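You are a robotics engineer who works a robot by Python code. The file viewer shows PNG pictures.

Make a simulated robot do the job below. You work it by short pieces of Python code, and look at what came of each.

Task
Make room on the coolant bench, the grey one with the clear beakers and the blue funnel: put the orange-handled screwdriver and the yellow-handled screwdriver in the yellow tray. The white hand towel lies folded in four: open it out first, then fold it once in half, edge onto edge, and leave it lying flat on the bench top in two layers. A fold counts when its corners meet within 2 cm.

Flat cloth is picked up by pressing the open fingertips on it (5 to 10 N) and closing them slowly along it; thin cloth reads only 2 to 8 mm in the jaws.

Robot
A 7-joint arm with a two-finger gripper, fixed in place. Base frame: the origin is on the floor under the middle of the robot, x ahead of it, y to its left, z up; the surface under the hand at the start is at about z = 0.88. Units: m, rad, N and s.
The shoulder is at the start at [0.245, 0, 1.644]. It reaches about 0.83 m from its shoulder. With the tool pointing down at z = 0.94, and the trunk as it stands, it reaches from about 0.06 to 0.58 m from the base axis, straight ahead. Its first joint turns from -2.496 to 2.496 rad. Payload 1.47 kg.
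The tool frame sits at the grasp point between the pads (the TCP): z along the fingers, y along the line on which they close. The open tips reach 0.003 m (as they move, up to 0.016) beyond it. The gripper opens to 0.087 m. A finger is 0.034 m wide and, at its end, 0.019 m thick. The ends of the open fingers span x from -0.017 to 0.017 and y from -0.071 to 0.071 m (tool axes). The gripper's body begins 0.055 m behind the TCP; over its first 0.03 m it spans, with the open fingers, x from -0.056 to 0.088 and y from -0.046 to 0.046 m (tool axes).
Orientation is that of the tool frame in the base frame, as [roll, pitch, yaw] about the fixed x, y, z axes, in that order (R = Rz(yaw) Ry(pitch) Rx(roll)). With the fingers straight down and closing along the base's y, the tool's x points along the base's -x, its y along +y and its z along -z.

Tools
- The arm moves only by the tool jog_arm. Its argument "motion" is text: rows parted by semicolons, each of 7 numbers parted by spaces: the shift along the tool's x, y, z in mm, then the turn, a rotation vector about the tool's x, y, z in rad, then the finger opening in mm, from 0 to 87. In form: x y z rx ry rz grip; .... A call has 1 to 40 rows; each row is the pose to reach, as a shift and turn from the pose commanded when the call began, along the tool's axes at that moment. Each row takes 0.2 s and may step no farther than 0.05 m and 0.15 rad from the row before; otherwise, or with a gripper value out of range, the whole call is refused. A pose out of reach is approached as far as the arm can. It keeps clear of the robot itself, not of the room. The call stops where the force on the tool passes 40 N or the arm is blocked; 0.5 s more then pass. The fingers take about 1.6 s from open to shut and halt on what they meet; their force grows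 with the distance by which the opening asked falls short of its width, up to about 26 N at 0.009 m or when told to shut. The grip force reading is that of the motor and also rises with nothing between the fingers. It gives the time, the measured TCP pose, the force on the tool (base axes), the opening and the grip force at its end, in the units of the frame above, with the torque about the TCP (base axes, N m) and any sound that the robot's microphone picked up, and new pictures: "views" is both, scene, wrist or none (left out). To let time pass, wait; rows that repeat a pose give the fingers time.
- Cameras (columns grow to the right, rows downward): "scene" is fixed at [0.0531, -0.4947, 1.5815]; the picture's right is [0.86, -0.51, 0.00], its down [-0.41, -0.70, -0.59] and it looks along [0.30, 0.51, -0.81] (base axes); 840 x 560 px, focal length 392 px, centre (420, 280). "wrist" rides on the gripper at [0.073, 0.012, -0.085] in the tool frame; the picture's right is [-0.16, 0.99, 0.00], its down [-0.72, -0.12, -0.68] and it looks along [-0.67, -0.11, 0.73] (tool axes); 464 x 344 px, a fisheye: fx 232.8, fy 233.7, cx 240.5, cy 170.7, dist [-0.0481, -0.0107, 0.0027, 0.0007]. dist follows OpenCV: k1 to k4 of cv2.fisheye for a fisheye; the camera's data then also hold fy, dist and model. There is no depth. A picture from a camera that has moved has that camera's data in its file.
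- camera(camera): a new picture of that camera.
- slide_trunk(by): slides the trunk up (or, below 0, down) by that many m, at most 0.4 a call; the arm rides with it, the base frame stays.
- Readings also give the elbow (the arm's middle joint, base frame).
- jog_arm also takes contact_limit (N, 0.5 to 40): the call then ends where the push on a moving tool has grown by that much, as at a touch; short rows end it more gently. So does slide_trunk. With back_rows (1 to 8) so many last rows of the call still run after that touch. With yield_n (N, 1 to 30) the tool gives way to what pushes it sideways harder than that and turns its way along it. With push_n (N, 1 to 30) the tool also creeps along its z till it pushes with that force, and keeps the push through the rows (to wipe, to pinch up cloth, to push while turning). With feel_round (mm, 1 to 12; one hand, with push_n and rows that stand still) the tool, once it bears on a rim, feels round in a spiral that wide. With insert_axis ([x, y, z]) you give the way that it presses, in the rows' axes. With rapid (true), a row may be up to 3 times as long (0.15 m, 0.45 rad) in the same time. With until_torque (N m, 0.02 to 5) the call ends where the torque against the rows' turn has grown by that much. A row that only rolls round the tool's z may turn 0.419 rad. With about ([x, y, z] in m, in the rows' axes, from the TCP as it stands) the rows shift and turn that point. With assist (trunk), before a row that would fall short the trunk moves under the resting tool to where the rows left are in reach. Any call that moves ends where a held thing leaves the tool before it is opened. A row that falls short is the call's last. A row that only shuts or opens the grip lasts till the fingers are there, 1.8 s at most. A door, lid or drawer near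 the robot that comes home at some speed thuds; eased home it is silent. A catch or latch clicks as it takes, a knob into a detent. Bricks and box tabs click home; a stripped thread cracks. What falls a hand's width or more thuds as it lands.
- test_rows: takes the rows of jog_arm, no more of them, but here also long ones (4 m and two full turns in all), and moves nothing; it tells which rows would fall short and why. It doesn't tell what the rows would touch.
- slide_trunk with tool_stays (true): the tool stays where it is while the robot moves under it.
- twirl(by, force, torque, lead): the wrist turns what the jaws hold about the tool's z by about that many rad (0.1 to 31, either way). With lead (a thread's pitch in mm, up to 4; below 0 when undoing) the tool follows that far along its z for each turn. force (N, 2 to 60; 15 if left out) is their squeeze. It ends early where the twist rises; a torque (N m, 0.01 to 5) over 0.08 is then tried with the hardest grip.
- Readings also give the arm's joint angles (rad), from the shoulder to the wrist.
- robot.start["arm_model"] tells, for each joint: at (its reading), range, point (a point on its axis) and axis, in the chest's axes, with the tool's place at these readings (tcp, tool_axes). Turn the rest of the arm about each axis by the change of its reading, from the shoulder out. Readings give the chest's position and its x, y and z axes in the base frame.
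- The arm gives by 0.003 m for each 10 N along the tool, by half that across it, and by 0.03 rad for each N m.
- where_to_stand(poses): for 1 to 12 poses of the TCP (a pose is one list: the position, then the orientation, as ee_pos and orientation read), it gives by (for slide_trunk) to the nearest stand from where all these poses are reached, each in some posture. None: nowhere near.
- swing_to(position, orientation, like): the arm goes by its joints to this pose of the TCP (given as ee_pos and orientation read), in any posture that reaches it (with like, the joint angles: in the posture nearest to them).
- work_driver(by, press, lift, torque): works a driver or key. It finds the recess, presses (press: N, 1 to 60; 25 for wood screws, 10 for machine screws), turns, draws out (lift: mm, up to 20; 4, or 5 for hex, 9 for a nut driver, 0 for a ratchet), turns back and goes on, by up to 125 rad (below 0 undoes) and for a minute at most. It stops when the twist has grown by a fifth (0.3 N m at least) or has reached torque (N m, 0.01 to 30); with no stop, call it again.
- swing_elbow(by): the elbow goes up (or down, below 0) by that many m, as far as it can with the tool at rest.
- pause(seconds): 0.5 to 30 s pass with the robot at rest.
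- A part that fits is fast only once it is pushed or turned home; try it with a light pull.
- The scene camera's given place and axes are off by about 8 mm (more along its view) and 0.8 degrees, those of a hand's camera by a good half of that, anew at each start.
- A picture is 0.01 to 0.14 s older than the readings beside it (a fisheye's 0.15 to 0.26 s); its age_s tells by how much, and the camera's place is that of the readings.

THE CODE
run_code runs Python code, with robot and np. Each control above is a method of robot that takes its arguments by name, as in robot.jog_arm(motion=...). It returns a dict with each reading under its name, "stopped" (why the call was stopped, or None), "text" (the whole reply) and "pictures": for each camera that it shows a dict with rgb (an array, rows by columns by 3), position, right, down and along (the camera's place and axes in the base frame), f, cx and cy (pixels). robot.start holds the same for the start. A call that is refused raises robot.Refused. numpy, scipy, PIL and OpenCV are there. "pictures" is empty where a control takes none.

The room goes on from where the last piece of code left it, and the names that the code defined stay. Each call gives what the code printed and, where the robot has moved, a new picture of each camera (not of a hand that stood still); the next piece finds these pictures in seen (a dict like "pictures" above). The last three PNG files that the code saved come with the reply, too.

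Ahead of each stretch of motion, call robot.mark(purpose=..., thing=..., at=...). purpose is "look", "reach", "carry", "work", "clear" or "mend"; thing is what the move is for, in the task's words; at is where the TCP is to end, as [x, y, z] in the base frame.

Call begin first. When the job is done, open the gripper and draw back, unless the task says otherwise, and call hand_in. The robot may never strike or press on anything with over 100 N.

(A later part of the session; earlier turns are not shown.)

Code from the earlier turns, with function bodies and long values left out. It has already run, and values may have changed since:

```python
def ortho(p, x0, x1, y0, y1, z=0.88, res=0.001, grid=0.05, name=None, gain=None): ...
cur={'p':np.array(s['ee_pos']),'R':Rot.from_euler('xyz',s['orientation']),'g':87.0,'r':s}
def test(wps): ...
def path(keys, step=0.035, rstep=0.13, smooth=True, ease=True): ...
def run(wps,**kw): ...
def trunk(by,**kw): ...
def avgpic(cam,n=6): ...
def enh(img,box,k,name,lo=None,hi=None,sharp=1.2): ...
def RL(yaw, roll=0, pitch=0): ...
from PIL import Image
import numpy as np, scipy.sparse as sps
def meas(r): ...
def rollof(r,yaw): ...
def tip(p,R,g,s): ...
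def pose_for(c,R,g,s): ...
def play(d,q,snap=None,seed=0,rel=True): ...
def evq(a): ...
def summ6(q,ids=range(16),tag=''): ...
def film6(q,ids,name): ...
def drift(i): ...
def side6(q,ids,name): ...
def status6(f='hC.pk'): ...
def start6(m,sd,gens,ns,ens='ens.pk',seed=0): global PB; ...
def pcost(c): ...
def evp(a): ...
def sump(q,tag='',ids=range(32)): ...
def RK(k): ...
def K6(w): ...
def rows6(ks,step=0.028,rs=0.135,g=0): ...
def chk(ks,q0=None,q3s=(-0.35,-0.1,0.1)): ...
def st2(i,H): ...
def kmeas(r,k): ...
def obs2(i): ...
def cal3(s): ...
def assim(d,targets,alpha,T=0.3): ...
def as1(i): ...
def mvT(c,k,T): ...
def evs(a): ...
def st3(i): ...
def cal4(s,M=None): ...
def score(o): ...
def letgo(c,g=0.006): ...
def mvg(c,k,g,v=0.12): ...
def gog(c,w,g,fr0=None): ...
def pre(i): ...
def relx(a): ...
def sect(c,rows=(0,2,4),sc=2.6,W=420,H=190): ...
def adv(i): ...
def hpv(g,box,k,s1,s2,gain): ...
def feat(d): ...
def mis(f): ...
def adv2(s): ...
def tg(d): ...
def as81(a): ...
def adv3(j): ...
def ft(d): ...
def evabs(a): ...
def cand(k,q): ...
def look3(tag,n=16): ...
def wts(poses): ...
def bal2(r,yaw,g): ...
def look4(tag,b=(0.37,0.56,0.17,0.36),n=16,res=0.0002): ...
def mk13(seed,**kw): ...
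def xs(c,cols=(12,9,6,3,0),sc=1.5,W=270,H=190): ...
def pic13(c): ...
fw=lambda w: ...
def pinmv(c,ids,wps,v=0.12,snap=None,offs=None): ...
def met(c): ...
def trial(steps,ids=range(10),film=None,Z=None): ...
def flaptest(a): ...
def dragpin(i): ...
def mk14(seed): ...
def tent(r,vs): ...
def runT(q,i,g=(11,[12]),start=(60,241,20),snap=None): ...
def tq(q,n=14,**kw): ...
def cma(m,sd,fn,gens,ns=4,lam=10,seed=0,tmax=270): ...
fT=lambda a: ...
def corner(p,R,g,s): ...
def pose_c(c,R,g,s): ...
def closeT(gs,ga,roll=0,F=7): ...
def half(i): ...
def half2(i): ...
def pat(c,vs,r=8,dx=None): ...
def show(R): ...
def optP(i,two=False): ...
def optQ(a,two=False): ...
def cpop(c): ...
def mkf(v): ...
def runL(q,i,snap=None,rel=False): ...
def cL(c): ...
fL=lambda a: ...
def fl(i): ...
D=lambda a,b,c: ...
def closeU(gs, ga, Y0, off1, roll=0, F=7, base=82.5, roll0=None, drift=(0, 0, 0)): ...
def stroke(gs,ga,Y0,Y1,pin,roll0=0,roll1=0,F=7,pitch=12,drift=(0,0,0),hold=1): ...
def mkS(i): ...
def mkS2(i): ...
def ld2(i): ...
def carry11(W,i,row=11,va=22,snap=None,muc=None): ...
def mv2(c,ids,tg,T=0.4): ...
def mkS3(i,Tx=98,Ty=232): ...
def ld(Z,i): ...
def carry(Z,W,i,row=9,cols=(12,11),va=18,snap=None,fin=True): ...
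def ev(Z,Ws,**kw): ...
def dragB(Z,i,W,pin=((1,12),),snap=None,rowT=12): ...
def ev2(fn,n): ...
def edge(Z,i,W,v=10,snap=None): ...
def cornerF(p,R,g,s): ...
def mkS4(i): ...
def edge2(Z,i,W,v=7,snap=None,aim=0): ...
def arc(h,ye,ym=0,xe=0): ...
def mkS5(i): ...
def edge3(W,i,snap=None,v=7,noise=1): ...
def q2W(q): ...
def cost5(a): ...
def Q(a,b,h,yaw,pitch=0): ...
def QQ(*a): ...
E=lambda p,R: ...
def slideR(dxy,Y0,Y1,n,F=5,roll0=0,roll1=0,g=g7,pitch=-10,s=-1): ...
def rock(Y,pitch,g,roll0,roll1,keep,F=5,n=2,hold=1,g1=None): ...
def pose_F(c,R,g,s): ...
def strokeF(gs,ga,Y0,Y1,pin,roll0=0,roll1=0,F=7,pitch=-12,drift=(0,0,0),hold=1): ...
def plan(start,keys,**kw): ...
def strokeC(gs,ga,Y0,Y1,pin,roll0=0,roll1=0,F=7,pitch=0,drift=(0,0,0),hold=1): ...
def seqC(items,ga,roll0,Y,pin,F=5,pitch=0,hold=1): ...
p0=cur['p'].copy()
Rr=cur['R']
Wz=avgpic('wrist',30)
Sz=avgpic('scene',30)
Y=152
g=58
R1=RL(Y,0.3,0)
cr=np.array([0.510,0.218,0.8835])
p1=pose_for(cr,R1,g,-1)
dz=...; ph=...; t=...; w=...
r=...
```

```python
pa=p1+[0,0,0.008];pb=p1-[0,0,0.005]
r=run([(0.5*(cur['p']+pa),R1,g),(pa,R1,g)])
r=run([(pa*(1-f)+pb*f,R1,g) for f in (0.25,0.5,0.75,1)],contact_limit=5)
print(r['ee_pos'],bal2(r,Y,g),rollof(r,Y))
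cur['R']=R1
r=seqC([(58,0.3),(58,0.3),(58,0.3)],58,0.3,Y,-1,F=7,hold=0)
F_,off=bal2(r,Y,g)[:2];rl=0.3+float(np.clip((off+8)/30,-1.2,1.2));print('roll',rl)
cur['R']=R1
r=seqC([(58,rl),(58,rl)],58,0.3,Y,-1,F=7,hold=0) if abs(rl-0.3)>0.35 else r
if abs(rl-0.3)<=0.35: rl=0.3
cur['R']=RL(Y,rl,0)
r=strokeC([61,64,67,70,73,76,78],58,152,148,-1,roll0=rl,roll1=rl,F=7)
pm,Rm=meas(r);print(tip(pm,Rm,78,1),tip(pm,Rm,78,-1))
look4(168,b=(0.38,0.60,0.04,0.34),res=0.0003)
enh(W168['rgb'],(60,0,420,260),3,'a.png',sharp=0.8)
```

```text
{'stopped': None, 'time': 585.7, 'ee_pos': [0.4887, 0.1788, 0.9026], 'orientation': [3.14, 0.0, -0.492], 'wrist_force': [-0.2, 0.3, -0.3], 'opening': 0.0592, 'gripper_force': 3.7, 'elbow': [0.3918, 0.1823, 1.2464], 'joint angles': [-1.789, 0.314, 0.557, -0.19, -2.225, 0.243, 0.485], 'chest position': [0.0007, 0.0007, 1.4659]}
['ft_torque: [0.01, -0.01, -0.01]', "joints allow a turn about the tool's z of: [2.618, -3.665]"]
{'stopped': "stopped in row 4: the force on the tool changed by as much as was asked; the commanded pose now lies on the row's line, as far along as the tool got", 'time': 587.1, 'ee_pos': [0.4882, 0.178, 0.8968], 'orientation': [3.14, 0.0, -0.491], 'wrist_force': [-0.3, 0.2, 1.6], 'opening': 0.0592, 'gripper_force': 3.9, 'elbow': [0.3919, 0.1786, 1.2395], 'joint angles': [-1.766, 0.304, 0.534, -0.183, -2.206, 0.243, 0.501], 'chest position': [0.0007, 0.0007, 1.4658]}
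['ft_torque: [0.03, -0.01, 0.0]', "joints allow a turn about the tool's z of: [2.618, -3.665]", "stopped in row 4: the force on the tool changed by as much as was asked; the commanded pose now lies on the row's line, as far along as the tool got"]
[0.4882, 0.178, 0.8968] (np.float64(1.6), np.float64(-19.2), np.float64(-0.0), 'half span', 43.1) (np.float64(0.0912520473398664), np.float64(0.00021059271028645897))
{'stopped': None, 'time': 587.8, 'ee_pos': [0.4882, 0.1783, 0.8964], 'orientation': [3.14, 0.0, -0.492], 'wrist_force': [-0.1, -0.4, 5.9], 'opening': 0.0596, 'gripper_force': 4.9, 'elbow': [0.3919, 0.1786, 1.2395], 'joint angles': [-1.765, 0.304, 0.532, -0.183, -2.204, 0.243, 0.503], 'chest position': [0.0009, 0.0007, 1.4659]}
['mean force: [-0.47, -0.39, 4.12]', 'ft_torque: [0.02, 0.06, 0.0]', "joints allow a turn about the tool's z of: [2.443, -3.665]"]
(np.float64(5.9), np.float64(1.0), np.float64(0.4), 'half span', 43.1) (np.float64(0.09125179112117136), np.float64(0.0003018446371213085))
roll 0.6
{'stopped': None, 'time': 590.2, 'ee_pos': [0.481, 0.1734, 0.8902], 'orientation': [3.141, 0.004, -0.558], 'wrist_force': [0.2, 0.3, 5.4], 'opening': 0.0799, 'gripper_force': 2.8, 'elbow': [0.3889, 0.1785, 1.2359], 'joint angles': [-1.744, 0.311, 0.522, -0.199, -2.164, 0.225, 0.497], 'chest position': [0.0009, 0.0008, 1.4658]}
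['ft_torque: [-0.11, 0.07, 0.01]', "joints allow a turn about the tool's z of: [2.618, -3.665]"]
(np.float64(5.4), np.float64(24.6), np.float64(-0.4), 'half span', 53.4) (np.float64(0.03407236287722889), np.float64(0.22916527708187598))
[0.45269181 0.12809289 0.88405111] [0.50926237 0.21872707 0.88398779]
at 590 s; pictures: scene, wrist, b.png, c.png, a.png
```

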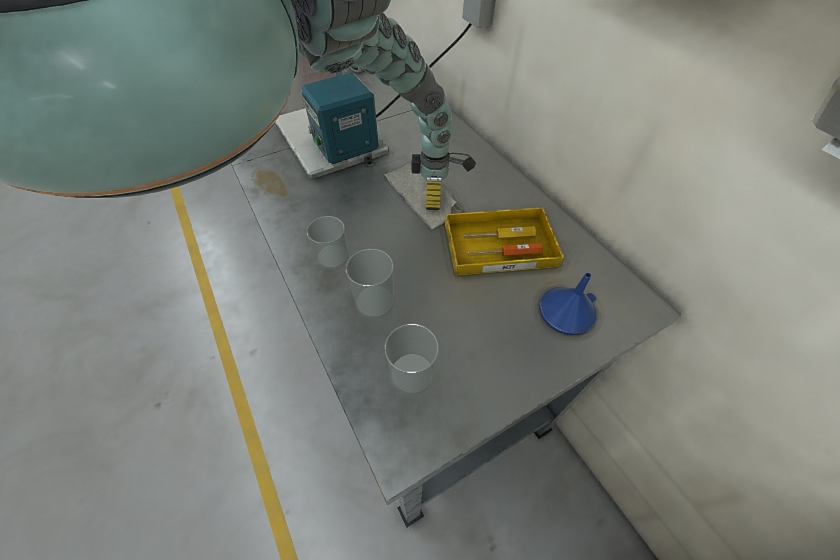

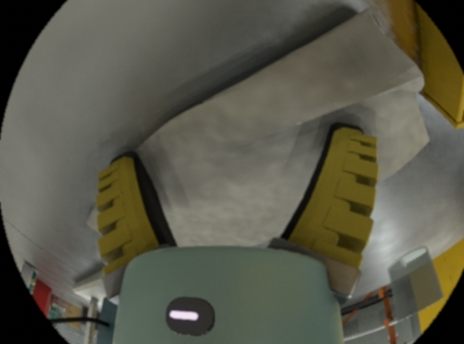

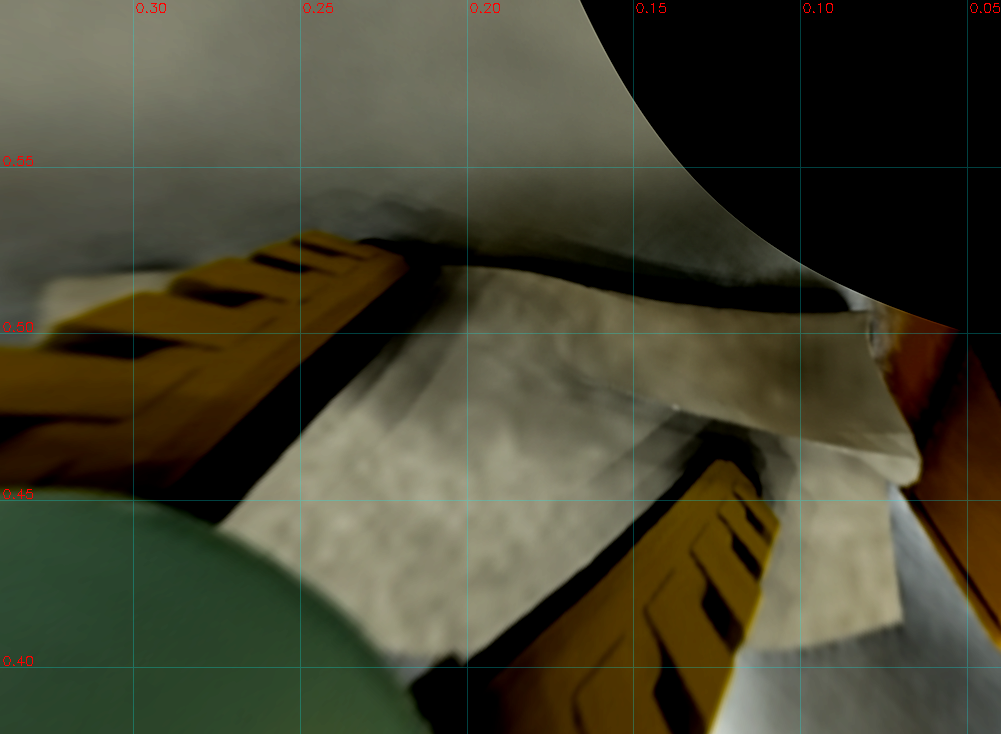

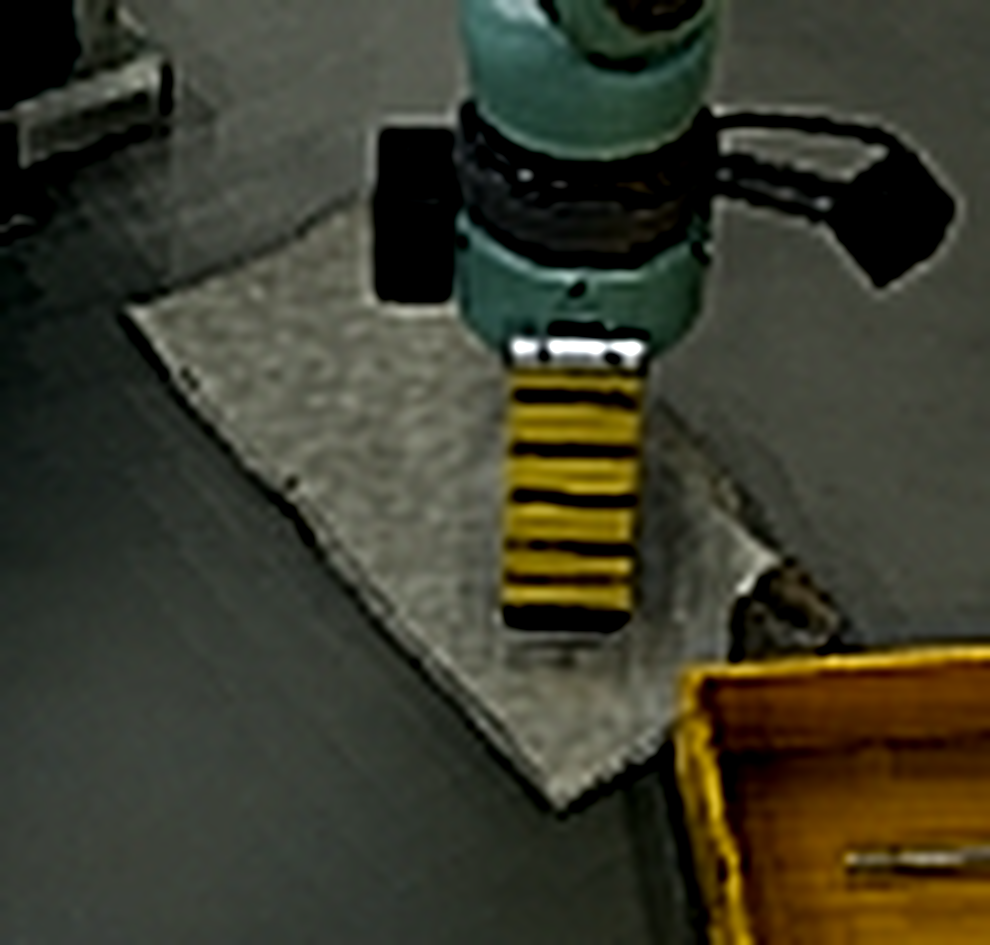

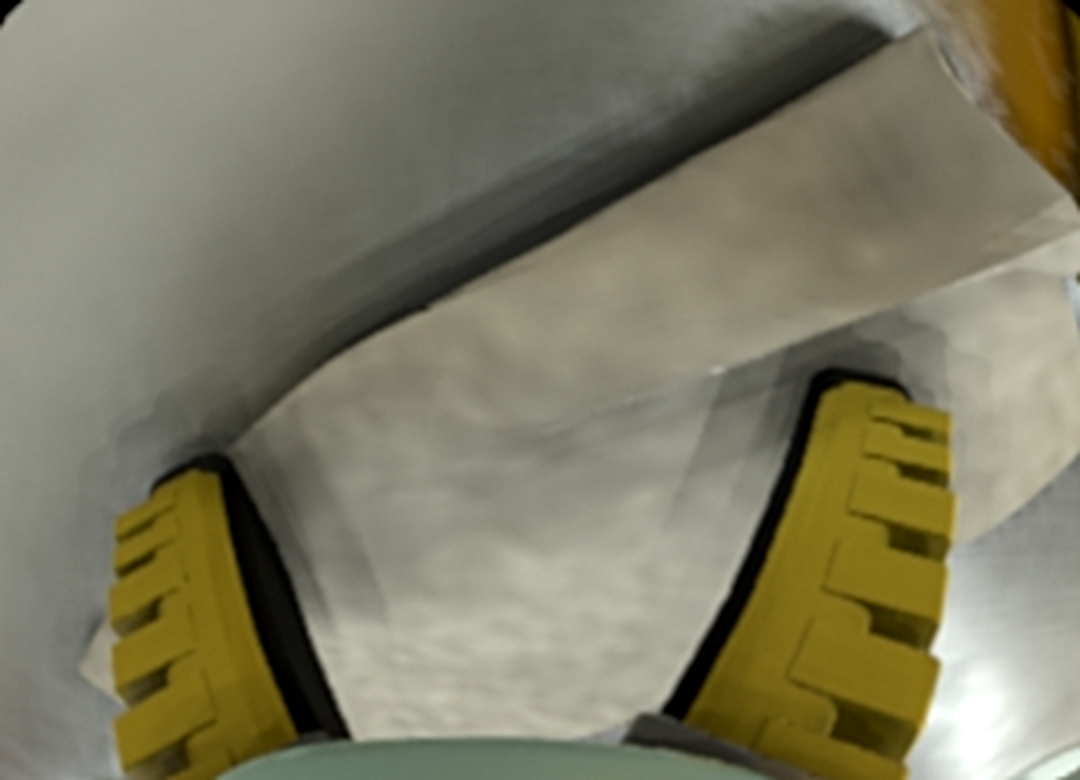

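```python
robot.mark(purpose='clear',thing='white hand towel',at=[0.481,0.173,0.95])
p0=cur['p'].copy();Rr=cur['R']
w=[(p0+[0,0,0.004],Rr,82),(p0+[0,0,0.014],Rr,82)];print(test(w))
r=run(w);print(r['stopped'])
r=trunk(0.05)
look4(169,b=(0.38,0.60,0.04,0.34),res=0.0003)
enh(W169['rgb'],(60,0,420,260),3,'a.png',sharp=0.8)
```

```text
every row is in reach
{'stopped': None, 'time': 591.3, 'ee_pos': [0.4794, 0.1733, 0.9023], 'orientation': [3.141, 0.004, -0.558], 'wrist_force': [-0.5, 0.0, 0.7], 'opening': 0.083, 'gripper_force': 1.0, 'elbow': [0.3907, 0.1827, 1.2482], 'joint angles': [-1.785, 0.33, 0.565, -0.216, -2.204, 0.222, 0.464], 'chest position': [0.0007, 0.0007, 1.4658]}
['ft_torque: [-0.04, 0.01, -0.02]', "joints allow a turn about the tool's z of: [2.618, -3.665]"]
None
{'stopped': None, 'time': 592.5, 'ee_pos': [0.4798, 0.1729, 0.9525], 'orientation': [-3.141, 0.004, -0.558], 'wrist_force': [-0.1, 0.4, 0.1], 'opening': 0.083, 'gripper_force': 0.5, 'elbow': [0.3914, 0.1834, 1.2962], 'joint angles': [-1.792, 0.333, 0.574, -0.22, -2.215, 0.222, 0.459], 'chest position': [-0.0004, 0.0017, 1.5133]}
['ft_torque: [0.0, 0.0, 0.03]']
at 593 s; pictures: scene, wrist, b.png, c.png, a.png
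```

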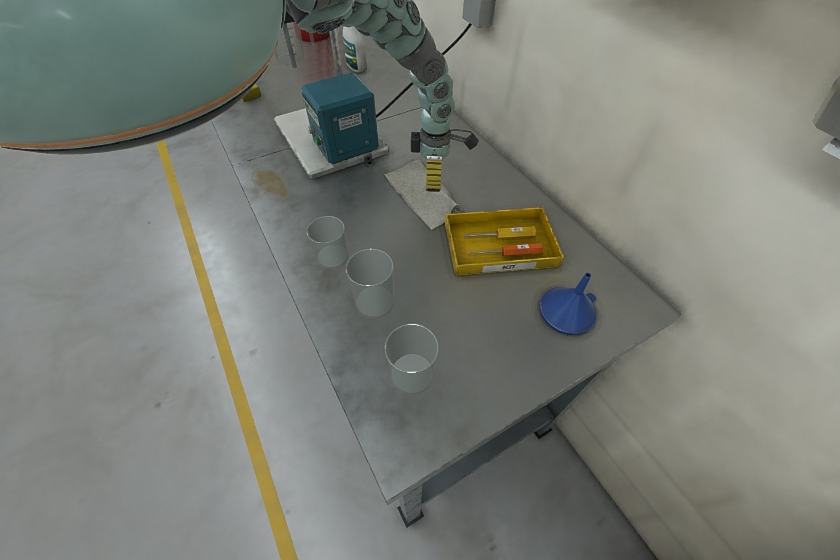

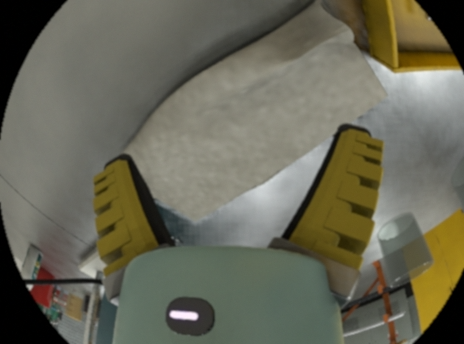

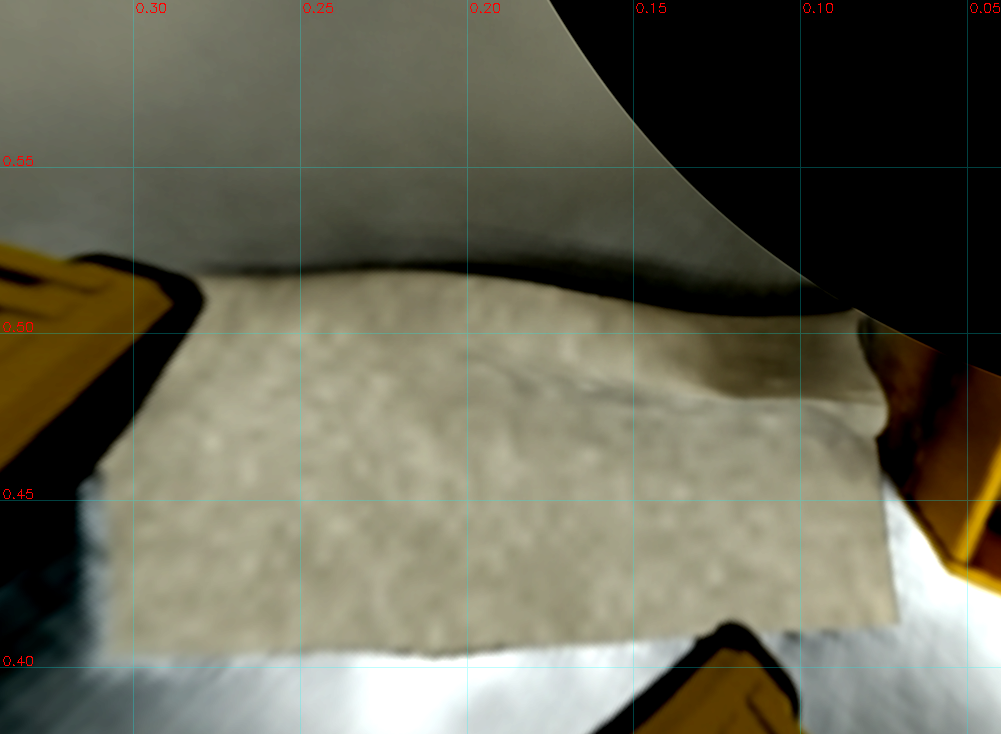

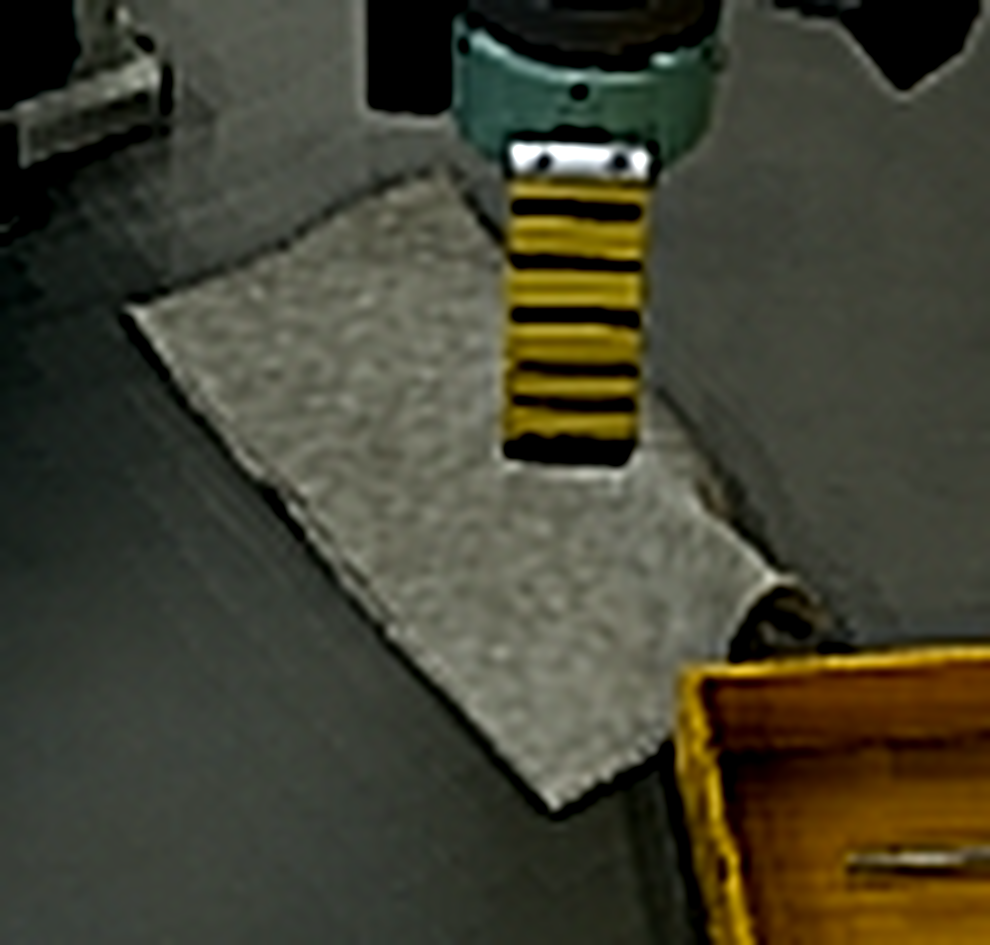

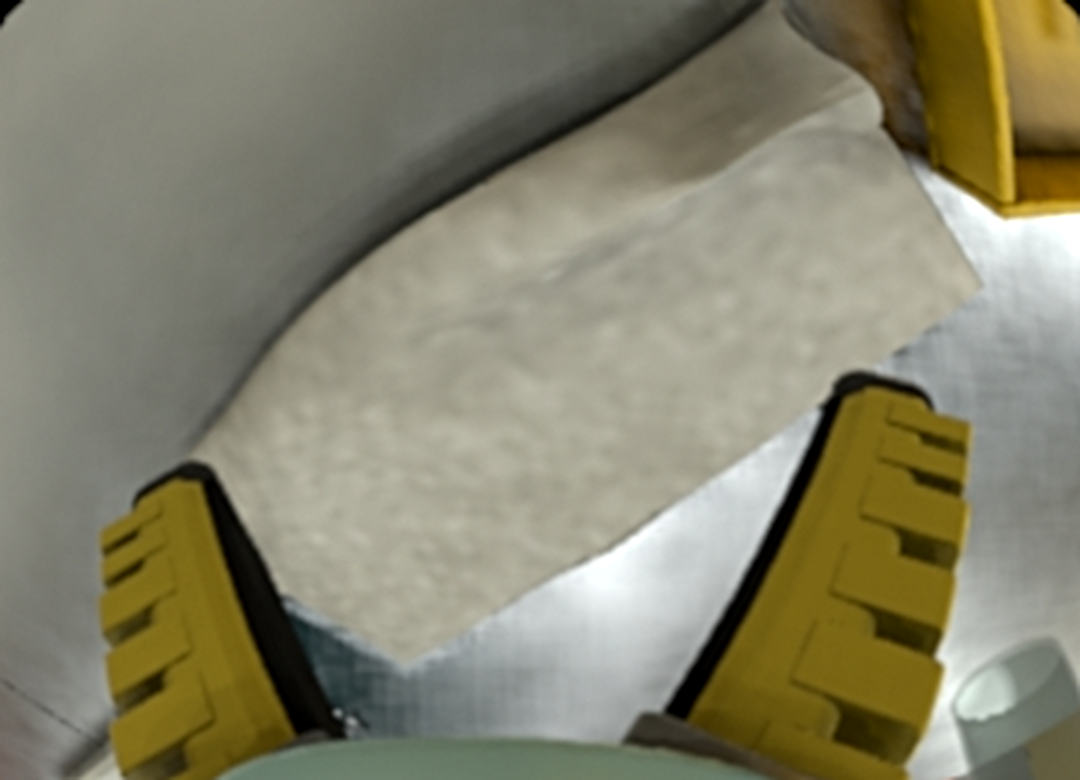

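```python
Y=184;g=8;R1=RL(Y,1.3,0);cr=np.array([0.470,0.200,0.8835]);p1=pose_for(cr,R1,g,-1);print(p1,tip(p1,R1,g,1))
robot.mark(purpose='work',thing='white hand towel',at=[float(v) for v in p1])
ph=p1+[0,0,0.052];w=path([(ph,R1,g)],rstep=0.09);t=test(w);print(len(w),t)
if t.startswith('every'):
    r=run(w);r=trunk(-0.032)
    pa=p1+[0,0,0.007];pb=p1-[0,0,0.006];Re=RL(Y,0.9,0)
    t=test([(pa,R1,g),(pb,R1,g),(pose_for(cr-[0,0,0.002],Re,45,-1),Re,45),(pose_for(cr-[0,0,0.002],Re,80,-1),Re,80)]);print(t)
    if t.startswith('every'):
        r=run([(0.5*(cur['p']+pa),R1,g),(pa,R1,g)])
        r=run([(pa*(1-f)+pb*f,R1,g) for f in (0.25,0.5,0.75,1)],contact_limit=5)
        print(r['ee_pos'],bal2(r,Y,g),rollof(r,Y))
        cur['R']=R1
        r=strokeC([8,8,12,16,20,24,28,32,36,40,44],8,Y,Y,-1,roll0=1.3,roll1=1.3,F=7)
        pm,Rm=meas(r);print(tip(pm,Rm,44,1),tip(pm,Rm,44,-1))
    look4(170,b=(0.38,0.60,0.04,0.34),res=0.0003)
    enh(W170['rgb'],(60,0,440,260),3,'a.png',sharp=0.8)
```

```text
[0.47118545 0.18304732 0.90026246] [0.47242272 0.16535354 0.88428816]
8 every row is in reach
{'stopped': None, 'time': 594.6, 'ee_pos': [0.4715, 0.1845, 0.9508], 'orientation': [3.117, -0.003, 0.065], 'wrist_force': [0.1, -0.2, -0.3], 'opening': 0.01, 'gripper_force': 5.4, 'elbow': [0.3743, 0.1873, 1.2943], 'joint angles': [-1.92, 0.309, 0.578, -0.206, -2.194, 0.239, -0.03], 'chest position': [-0.0004, 0.0017, 1.5133]}
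['ft_torque: [-0.01, -0.02, 0.0]', "joints allow a turn about the tool's z of: [2.967, -3.142]"]
{'stopped': None, 'time': 595.6, 'ee_pos': [0.4709, 0.1837, 0.9183], 'orientation': [3.117, -0.004, 0.063], 'wrist_force': [0.2, 0.5, -0.1], 'opening': 0.01, 'gripper_force': 5.3, 'elbow': [0.3719, 0.1876, 1.2598], 'joint angles': [-1.92, 0.298, 0.569, -0.201, -2.169, 0.243, -0.017], 'chest position': [-0.0004, 0.0006, 1.4852]}
['ft_torque: [0.02, 0.01, 0.0]']
every row is in reach
{'stopped': None, 'time': 596.5, 'ee_pos': [0.4695, 0.1825, 0.9074], 'orientation': [3.118, -0.002, 0.07], 'wrist_force': [0.2, -0.1, -0.1], 'opening': 0.01, 'gripper_force': 5.1, 'elbow': [0.3728, 0.1799, 1.2481], 'joint angles': [-1.885, 0.286, 0.532, -0.188, -2.135, 0.241, -0.009], 'chest position': [-0.0004, 0.0006, 1.4852]}
['ft_torque: [0.02, 0.01, -0.03]', "joints allow a turn about the tool's z of: [3.142, -3.142]"]
{'stopped': None, 'time': 597.6, 'ee_pos': [0.4715, 0.1816, 0.8968], 'orientation': [3.12, -0.003, 0.07], 'wrist_force': [-0.7, 1.3, 3.1], 'opening': 0.01, 'gripper_force': 5.3, 'elbow': [0.3727, 0.1806, 1.2375], 'joint angles': [-1.845, 0.267, 0.496, -0.168, -2.115, 0.243, 0.04], 'chest position': [-0.0003, 0.0007, 1.4853]}
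['ft_torque: [0.06, 0.09, 0.0]', "joints allow a turn about the tool's z of: [2.967, -3.142]"]
[0.4715, 0.1816, 0.8968] (np.float64(3.1), np.float64(-14.2), np.float64(-1.3), 'half span', 17.4) (np.float64(1.2370396569211484), np.float64(-0.17207813074015832))
{'stopped': None, 'time': 600.4, 'ee_pos': [0.4731, 0.1639, 0.8966], 'orientation': [3.122, 0.006, 0.068], 'wrist_force': [0.8, 0.0, 9.9], 'opening': 0.046, 'gripper_force': 3.9, 'elbow': [0.3785, 0.1741, 1.238], 'joint angles': [-1.843, 0.269, 0.513, -0.187, -2.047, 0.241, -0.084], 'chest position': [0.0, 0.0008, 1.4852]}
['ft_torque: [0.27, -0.02, 0.02]', "joints allow a turn about the tool's z of: [3.142, -3.142]"]
(np.float64(9.9), np.float64(-27.1), np.float64(0.1), 'half span', 35.9) (np.float64(1.1218794971744432), np.float64(0.34574135974132253))
[0.47547713 0.12779455 0.88299312] [0.47058965 0.19943424 0.88158609]
at 600 s; pictures: scene, wrist, b.png, c.png, a.png
```

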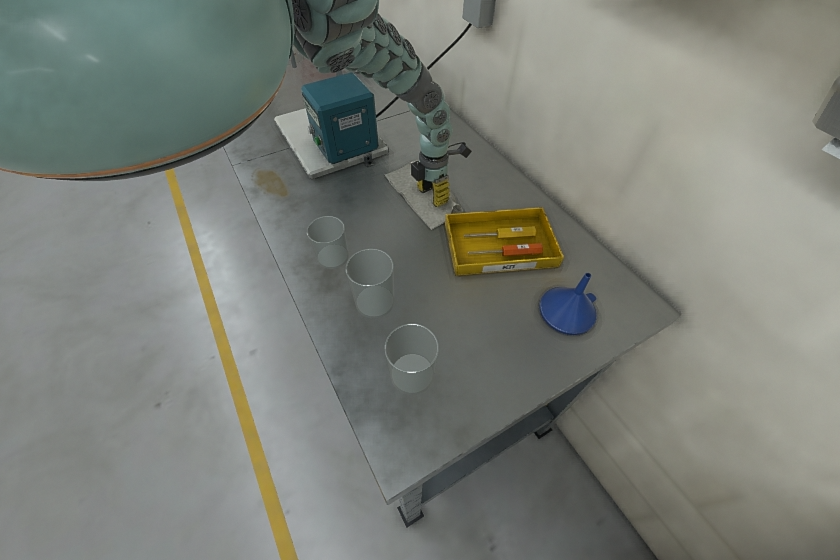

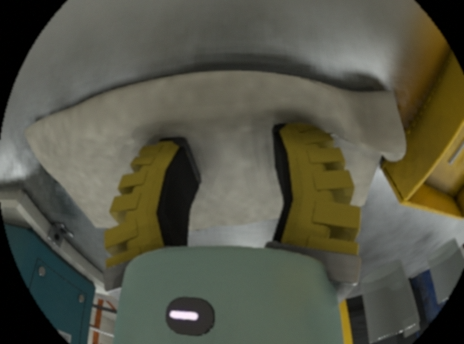

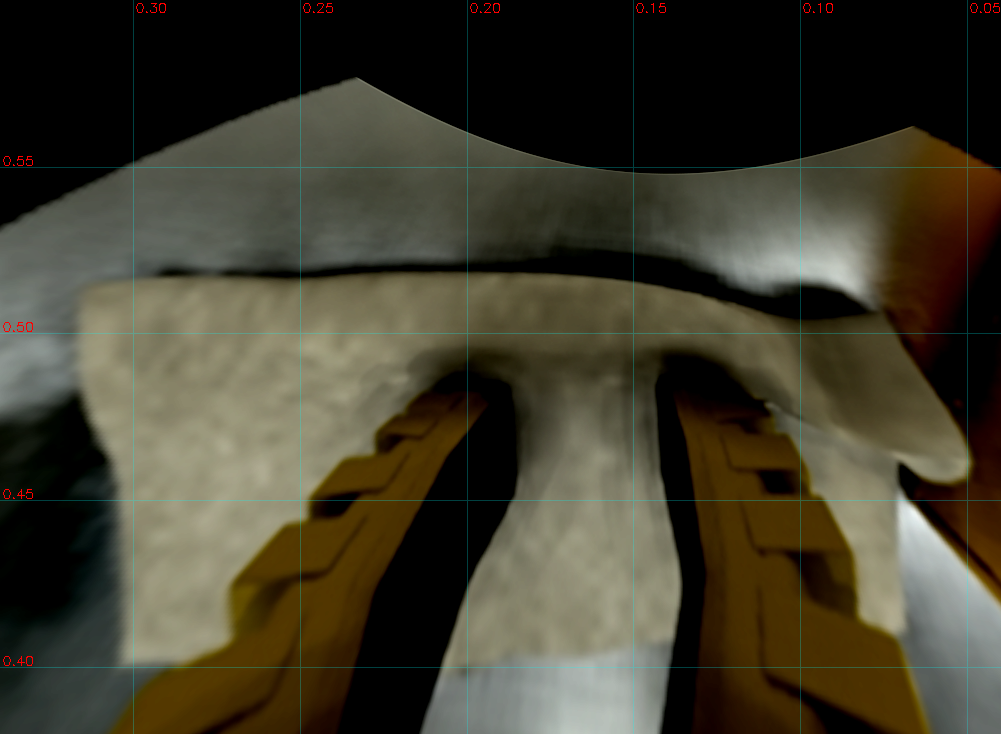

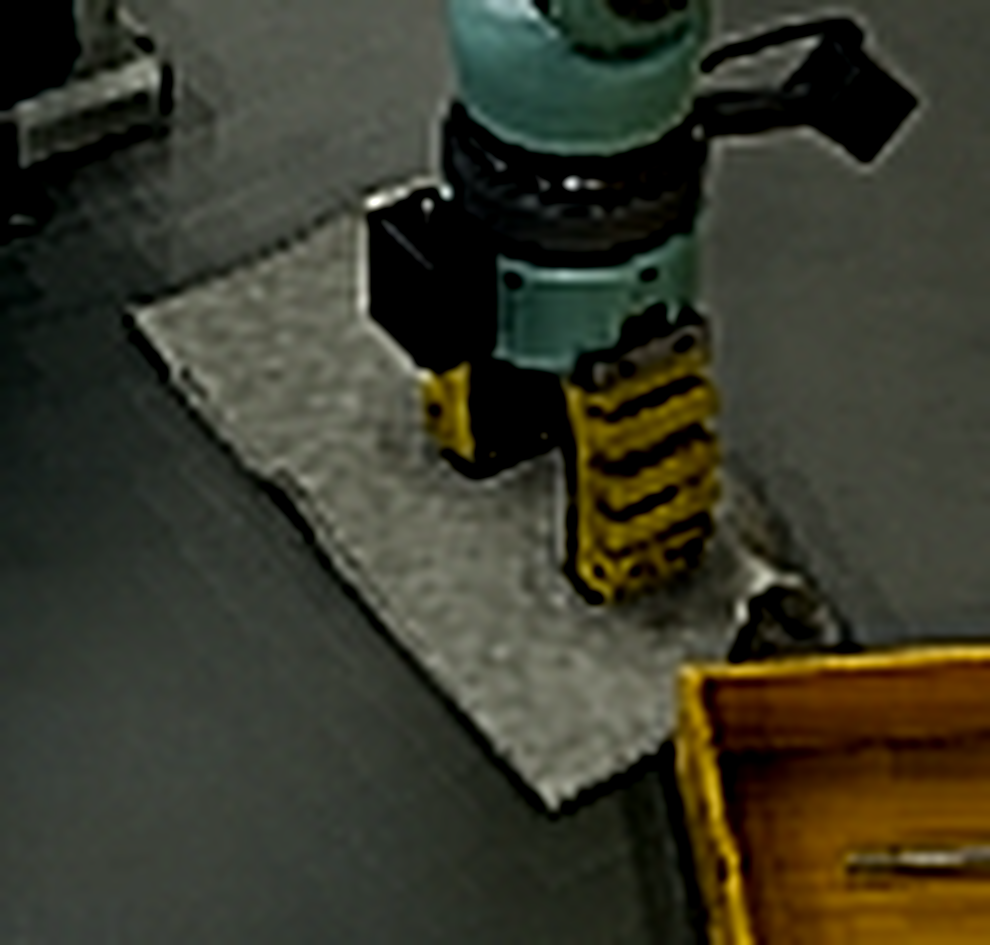

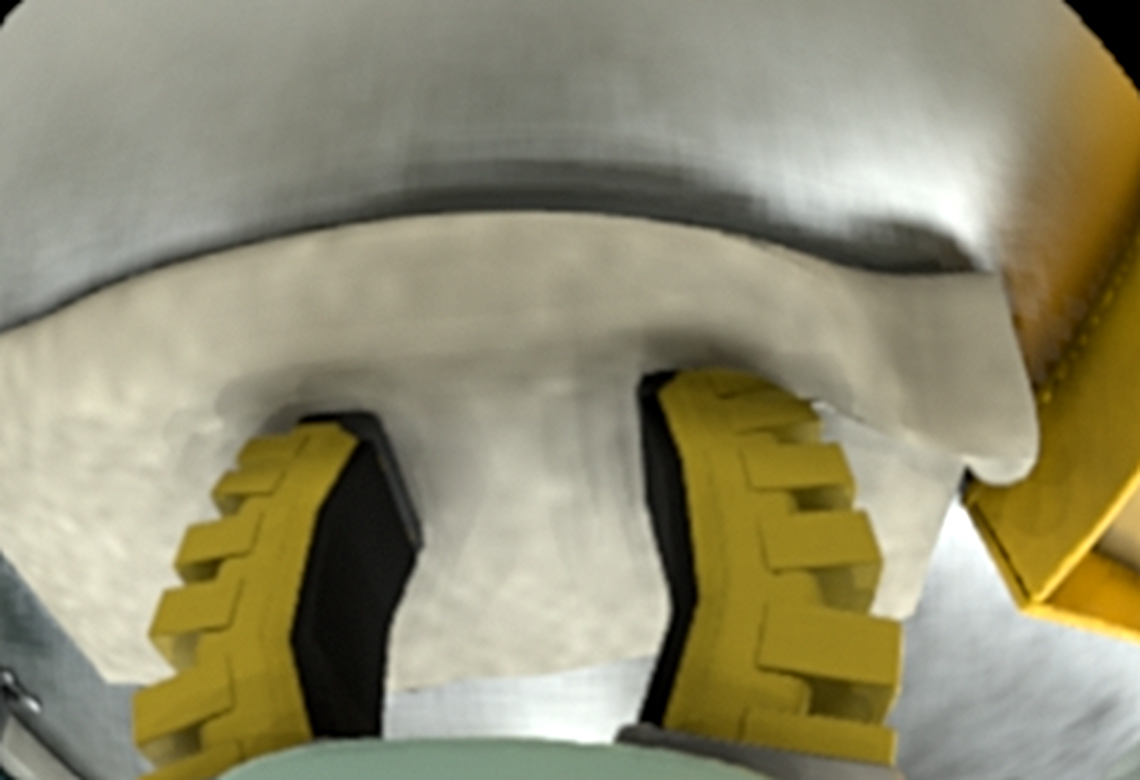

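```python
cur['R']=RL(184,1.3,0)
r=strokeC([47,50,53,56,59,62,65],44,184,186,-1,roll0=1.3,roll1=1.1,F=7)
pm,Rm=meas(r);print(tip(pm,Rm,65,1),tip(pm,Rm,65,-1))
look4(171,b=(0.38,0.60,0.04,0.34),res=0.0003)
enh(W171['rgb'],(60,0,440,260),3,'a.png',sharp=0.8)
```

```text
{'stopped': None, 'time': 602.3, 'ee_pos': [0.4751, 0.1542, 0.8948], 'orientation': [3.129, -0.001, 0.108], 'wrist_force': [-0.6, 1.1, 5.7], 'opening': 0.066, 'gripper_force': 4.3, 'elbow': [0.3824, 0.1638, 1.2357], 'joint angles': [-1.841, 0.264, 0.517, -0.195, -1.984, 0.237, -0.195], 'chest position': [-0.0002, 0.0008, 1.4852]}
['ft_torque: [0.24, 0.01, 0.0]', "joints allow a turn about the tool's z of: [3.316, -2.967]"]
(np.float64(5.7), np.float64(-40.0), np.float64(-1.2), 'half span', 46.7) (np.float64(0.7212950244102414), np.float64(-0.05965756821320973))
[0.48015903 0.10762674 0.88538917] [0.470088   0.20052503 0.88421242]
at 602 s; pictures: scene, wrist, b.png, c.png, a.png
```

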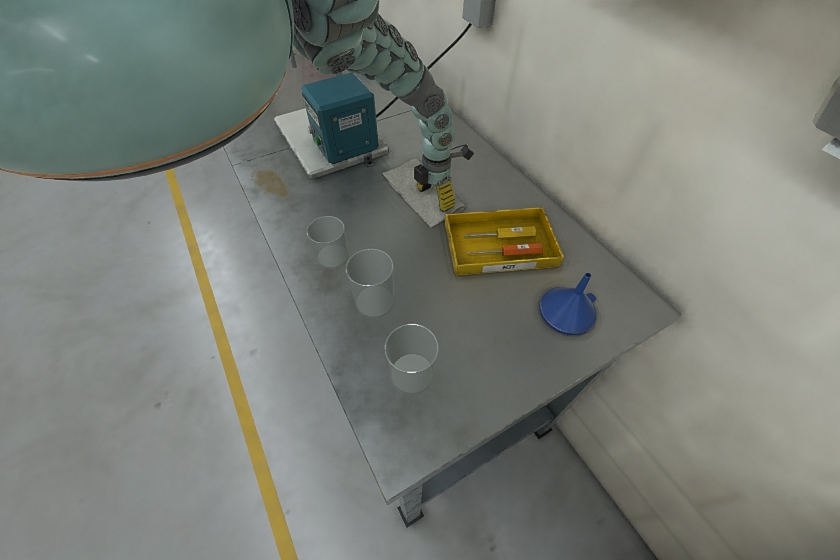

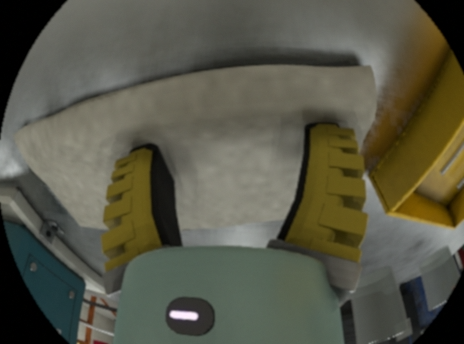

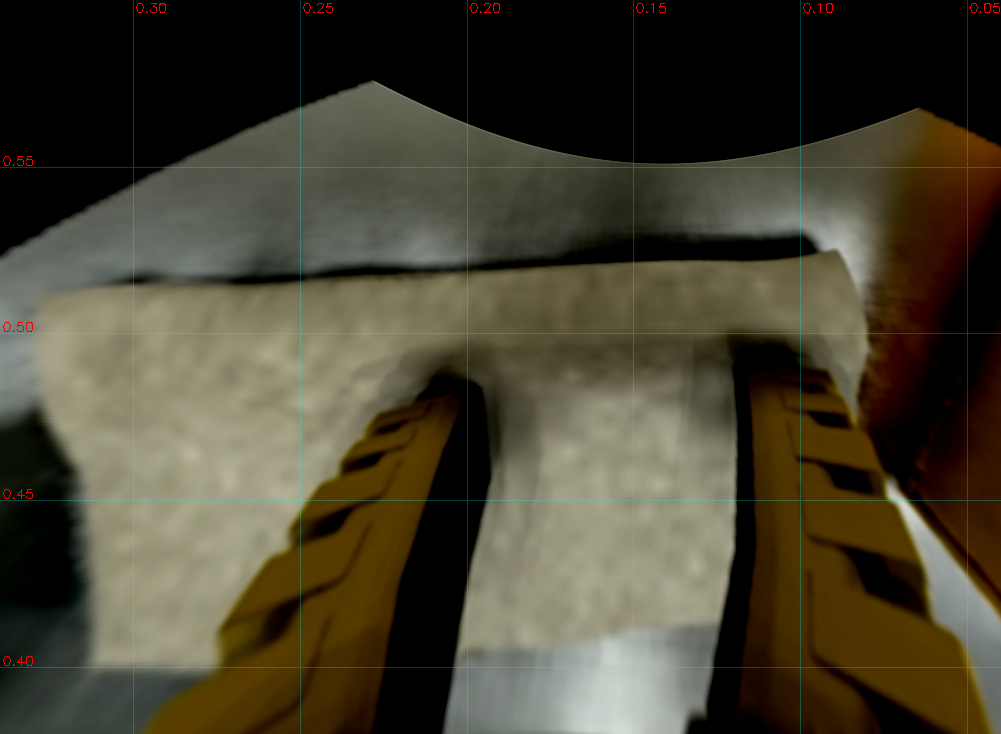

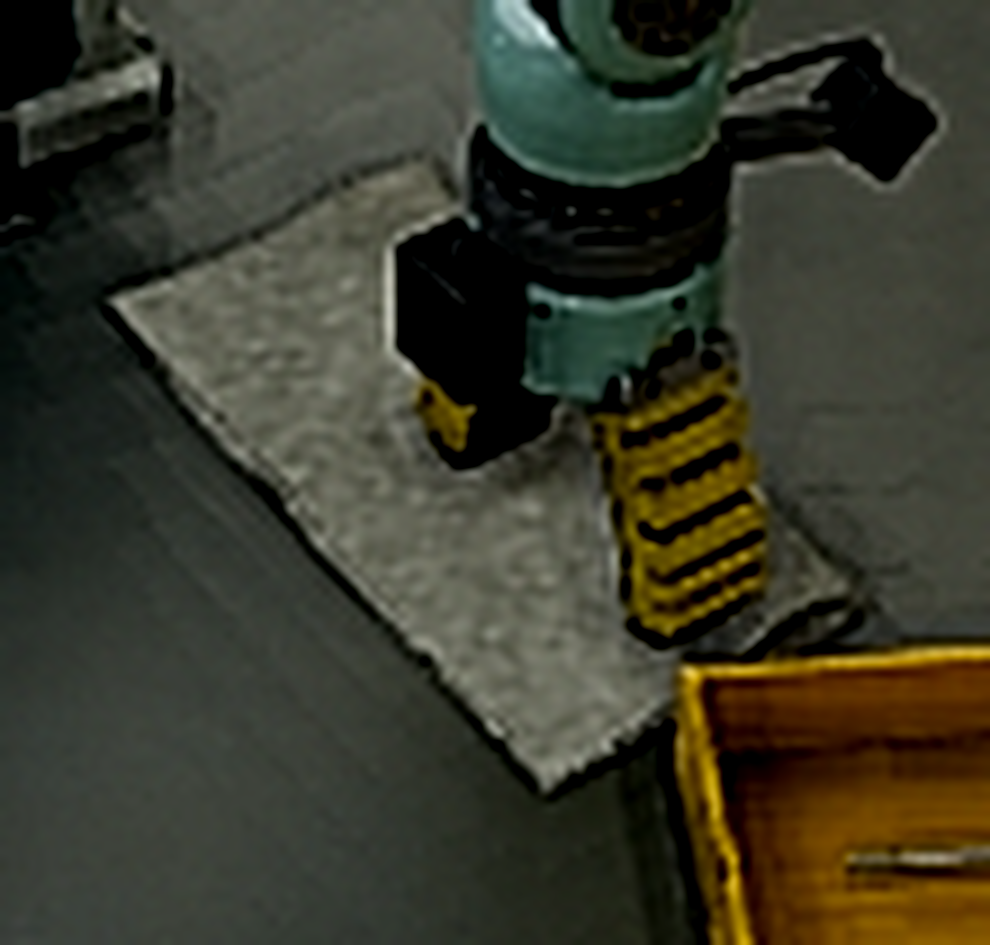

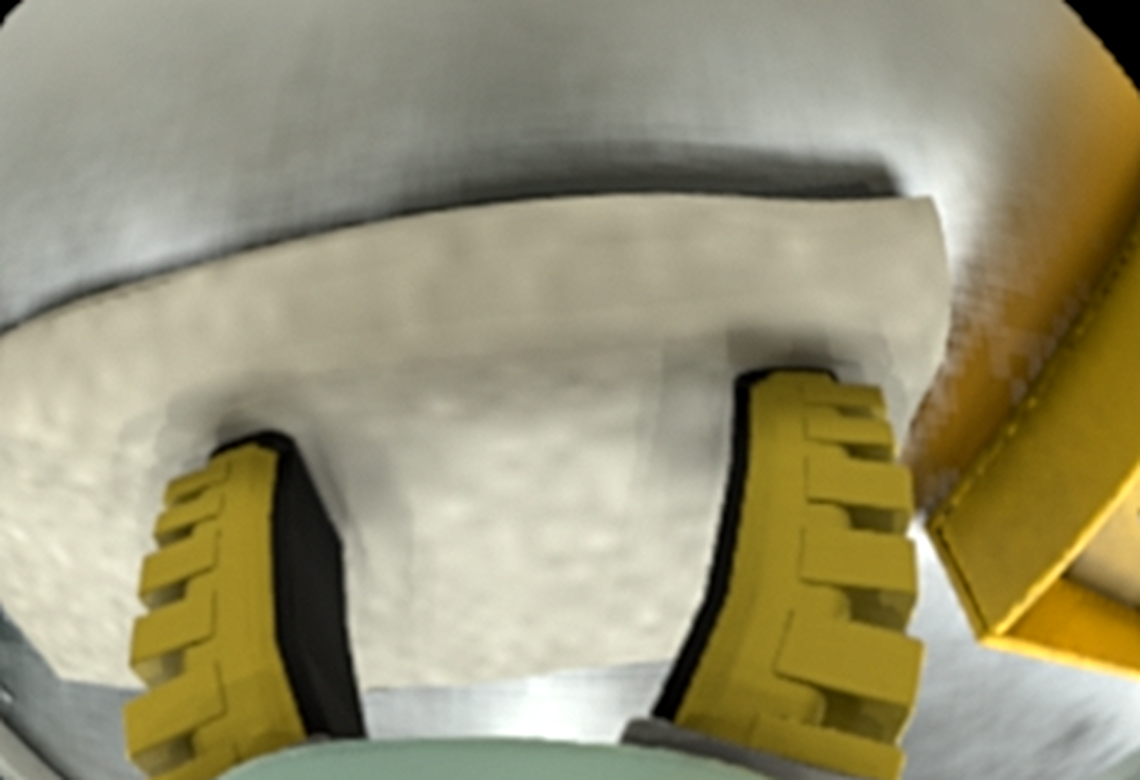

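```python
robot.mark(purpose='clear',thing='white hand towel',at=[0.475,0.154,0.99])
p0=cur['p'].copy();Rr=cur['R']
w=[(p0+[0,0,0.004],Rr,69),(p0+[0,0,0.012],Rr,72),(p0+[0,0,0.020],Rr,87)];t=test(w);print(t)
r=run(w);print(r['stopped'])
r=trunk(0.075)
look4(172,b=(0.37,0.58,0.04,0.34),res=0.0003)
Image.fromarray(ortho(S172,0.37,0.58,0.04,0.34,z=0.885,res=0.0003,gain=(30,170))).save('a.png')
```

```text
every row is in reach
{'stopped': None, 'time': 603.4, 'ee_pos': [0.473, 0.1522, 0.9129], 'orientation': [3.118, -0.003, 0.107], 'wrist_force': [-0.2, 0.6, 0.1], 'opening': 0.0871, 'gripper_force': 0.0, 'elbow': [0.3793, 0.1732, 1.2538], 'joint angles': [-1.906, 0.29, 0.578, -0.222, -2.042, 0.236, -0.241], 'chest position': [-0.0004, 0.0006, 1.4852]}
['ft_torque: [-0.04, 0.0, -0.01]', "joints allow a turn about the tool's z of: [3.316, -2.967]"]
None
{'stopped': None, 'time': 604.8, 'ee_pos': [0.4737, 0.1524, 0.9888], 'orientation': [3.118, -0.003, 0.107], 'wrist_force': [0.8, 0.3, -0.2], 'opening': 0.0871, 'gripper_force': 0.1, 'elbow': [0.3778, 0.173, 1.3277], 'joint angles': [-1.906, 0.29, 0.579, -0.223, -2.044, 0.236, -0.243], 'chest position': [-0.0005, -0.0005, 1.559]}
['ft_torque: [-0.03, -0.01, 0.03]']
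at 605 s; pictures: scene, wrist, b.png, c.png, a.png
```

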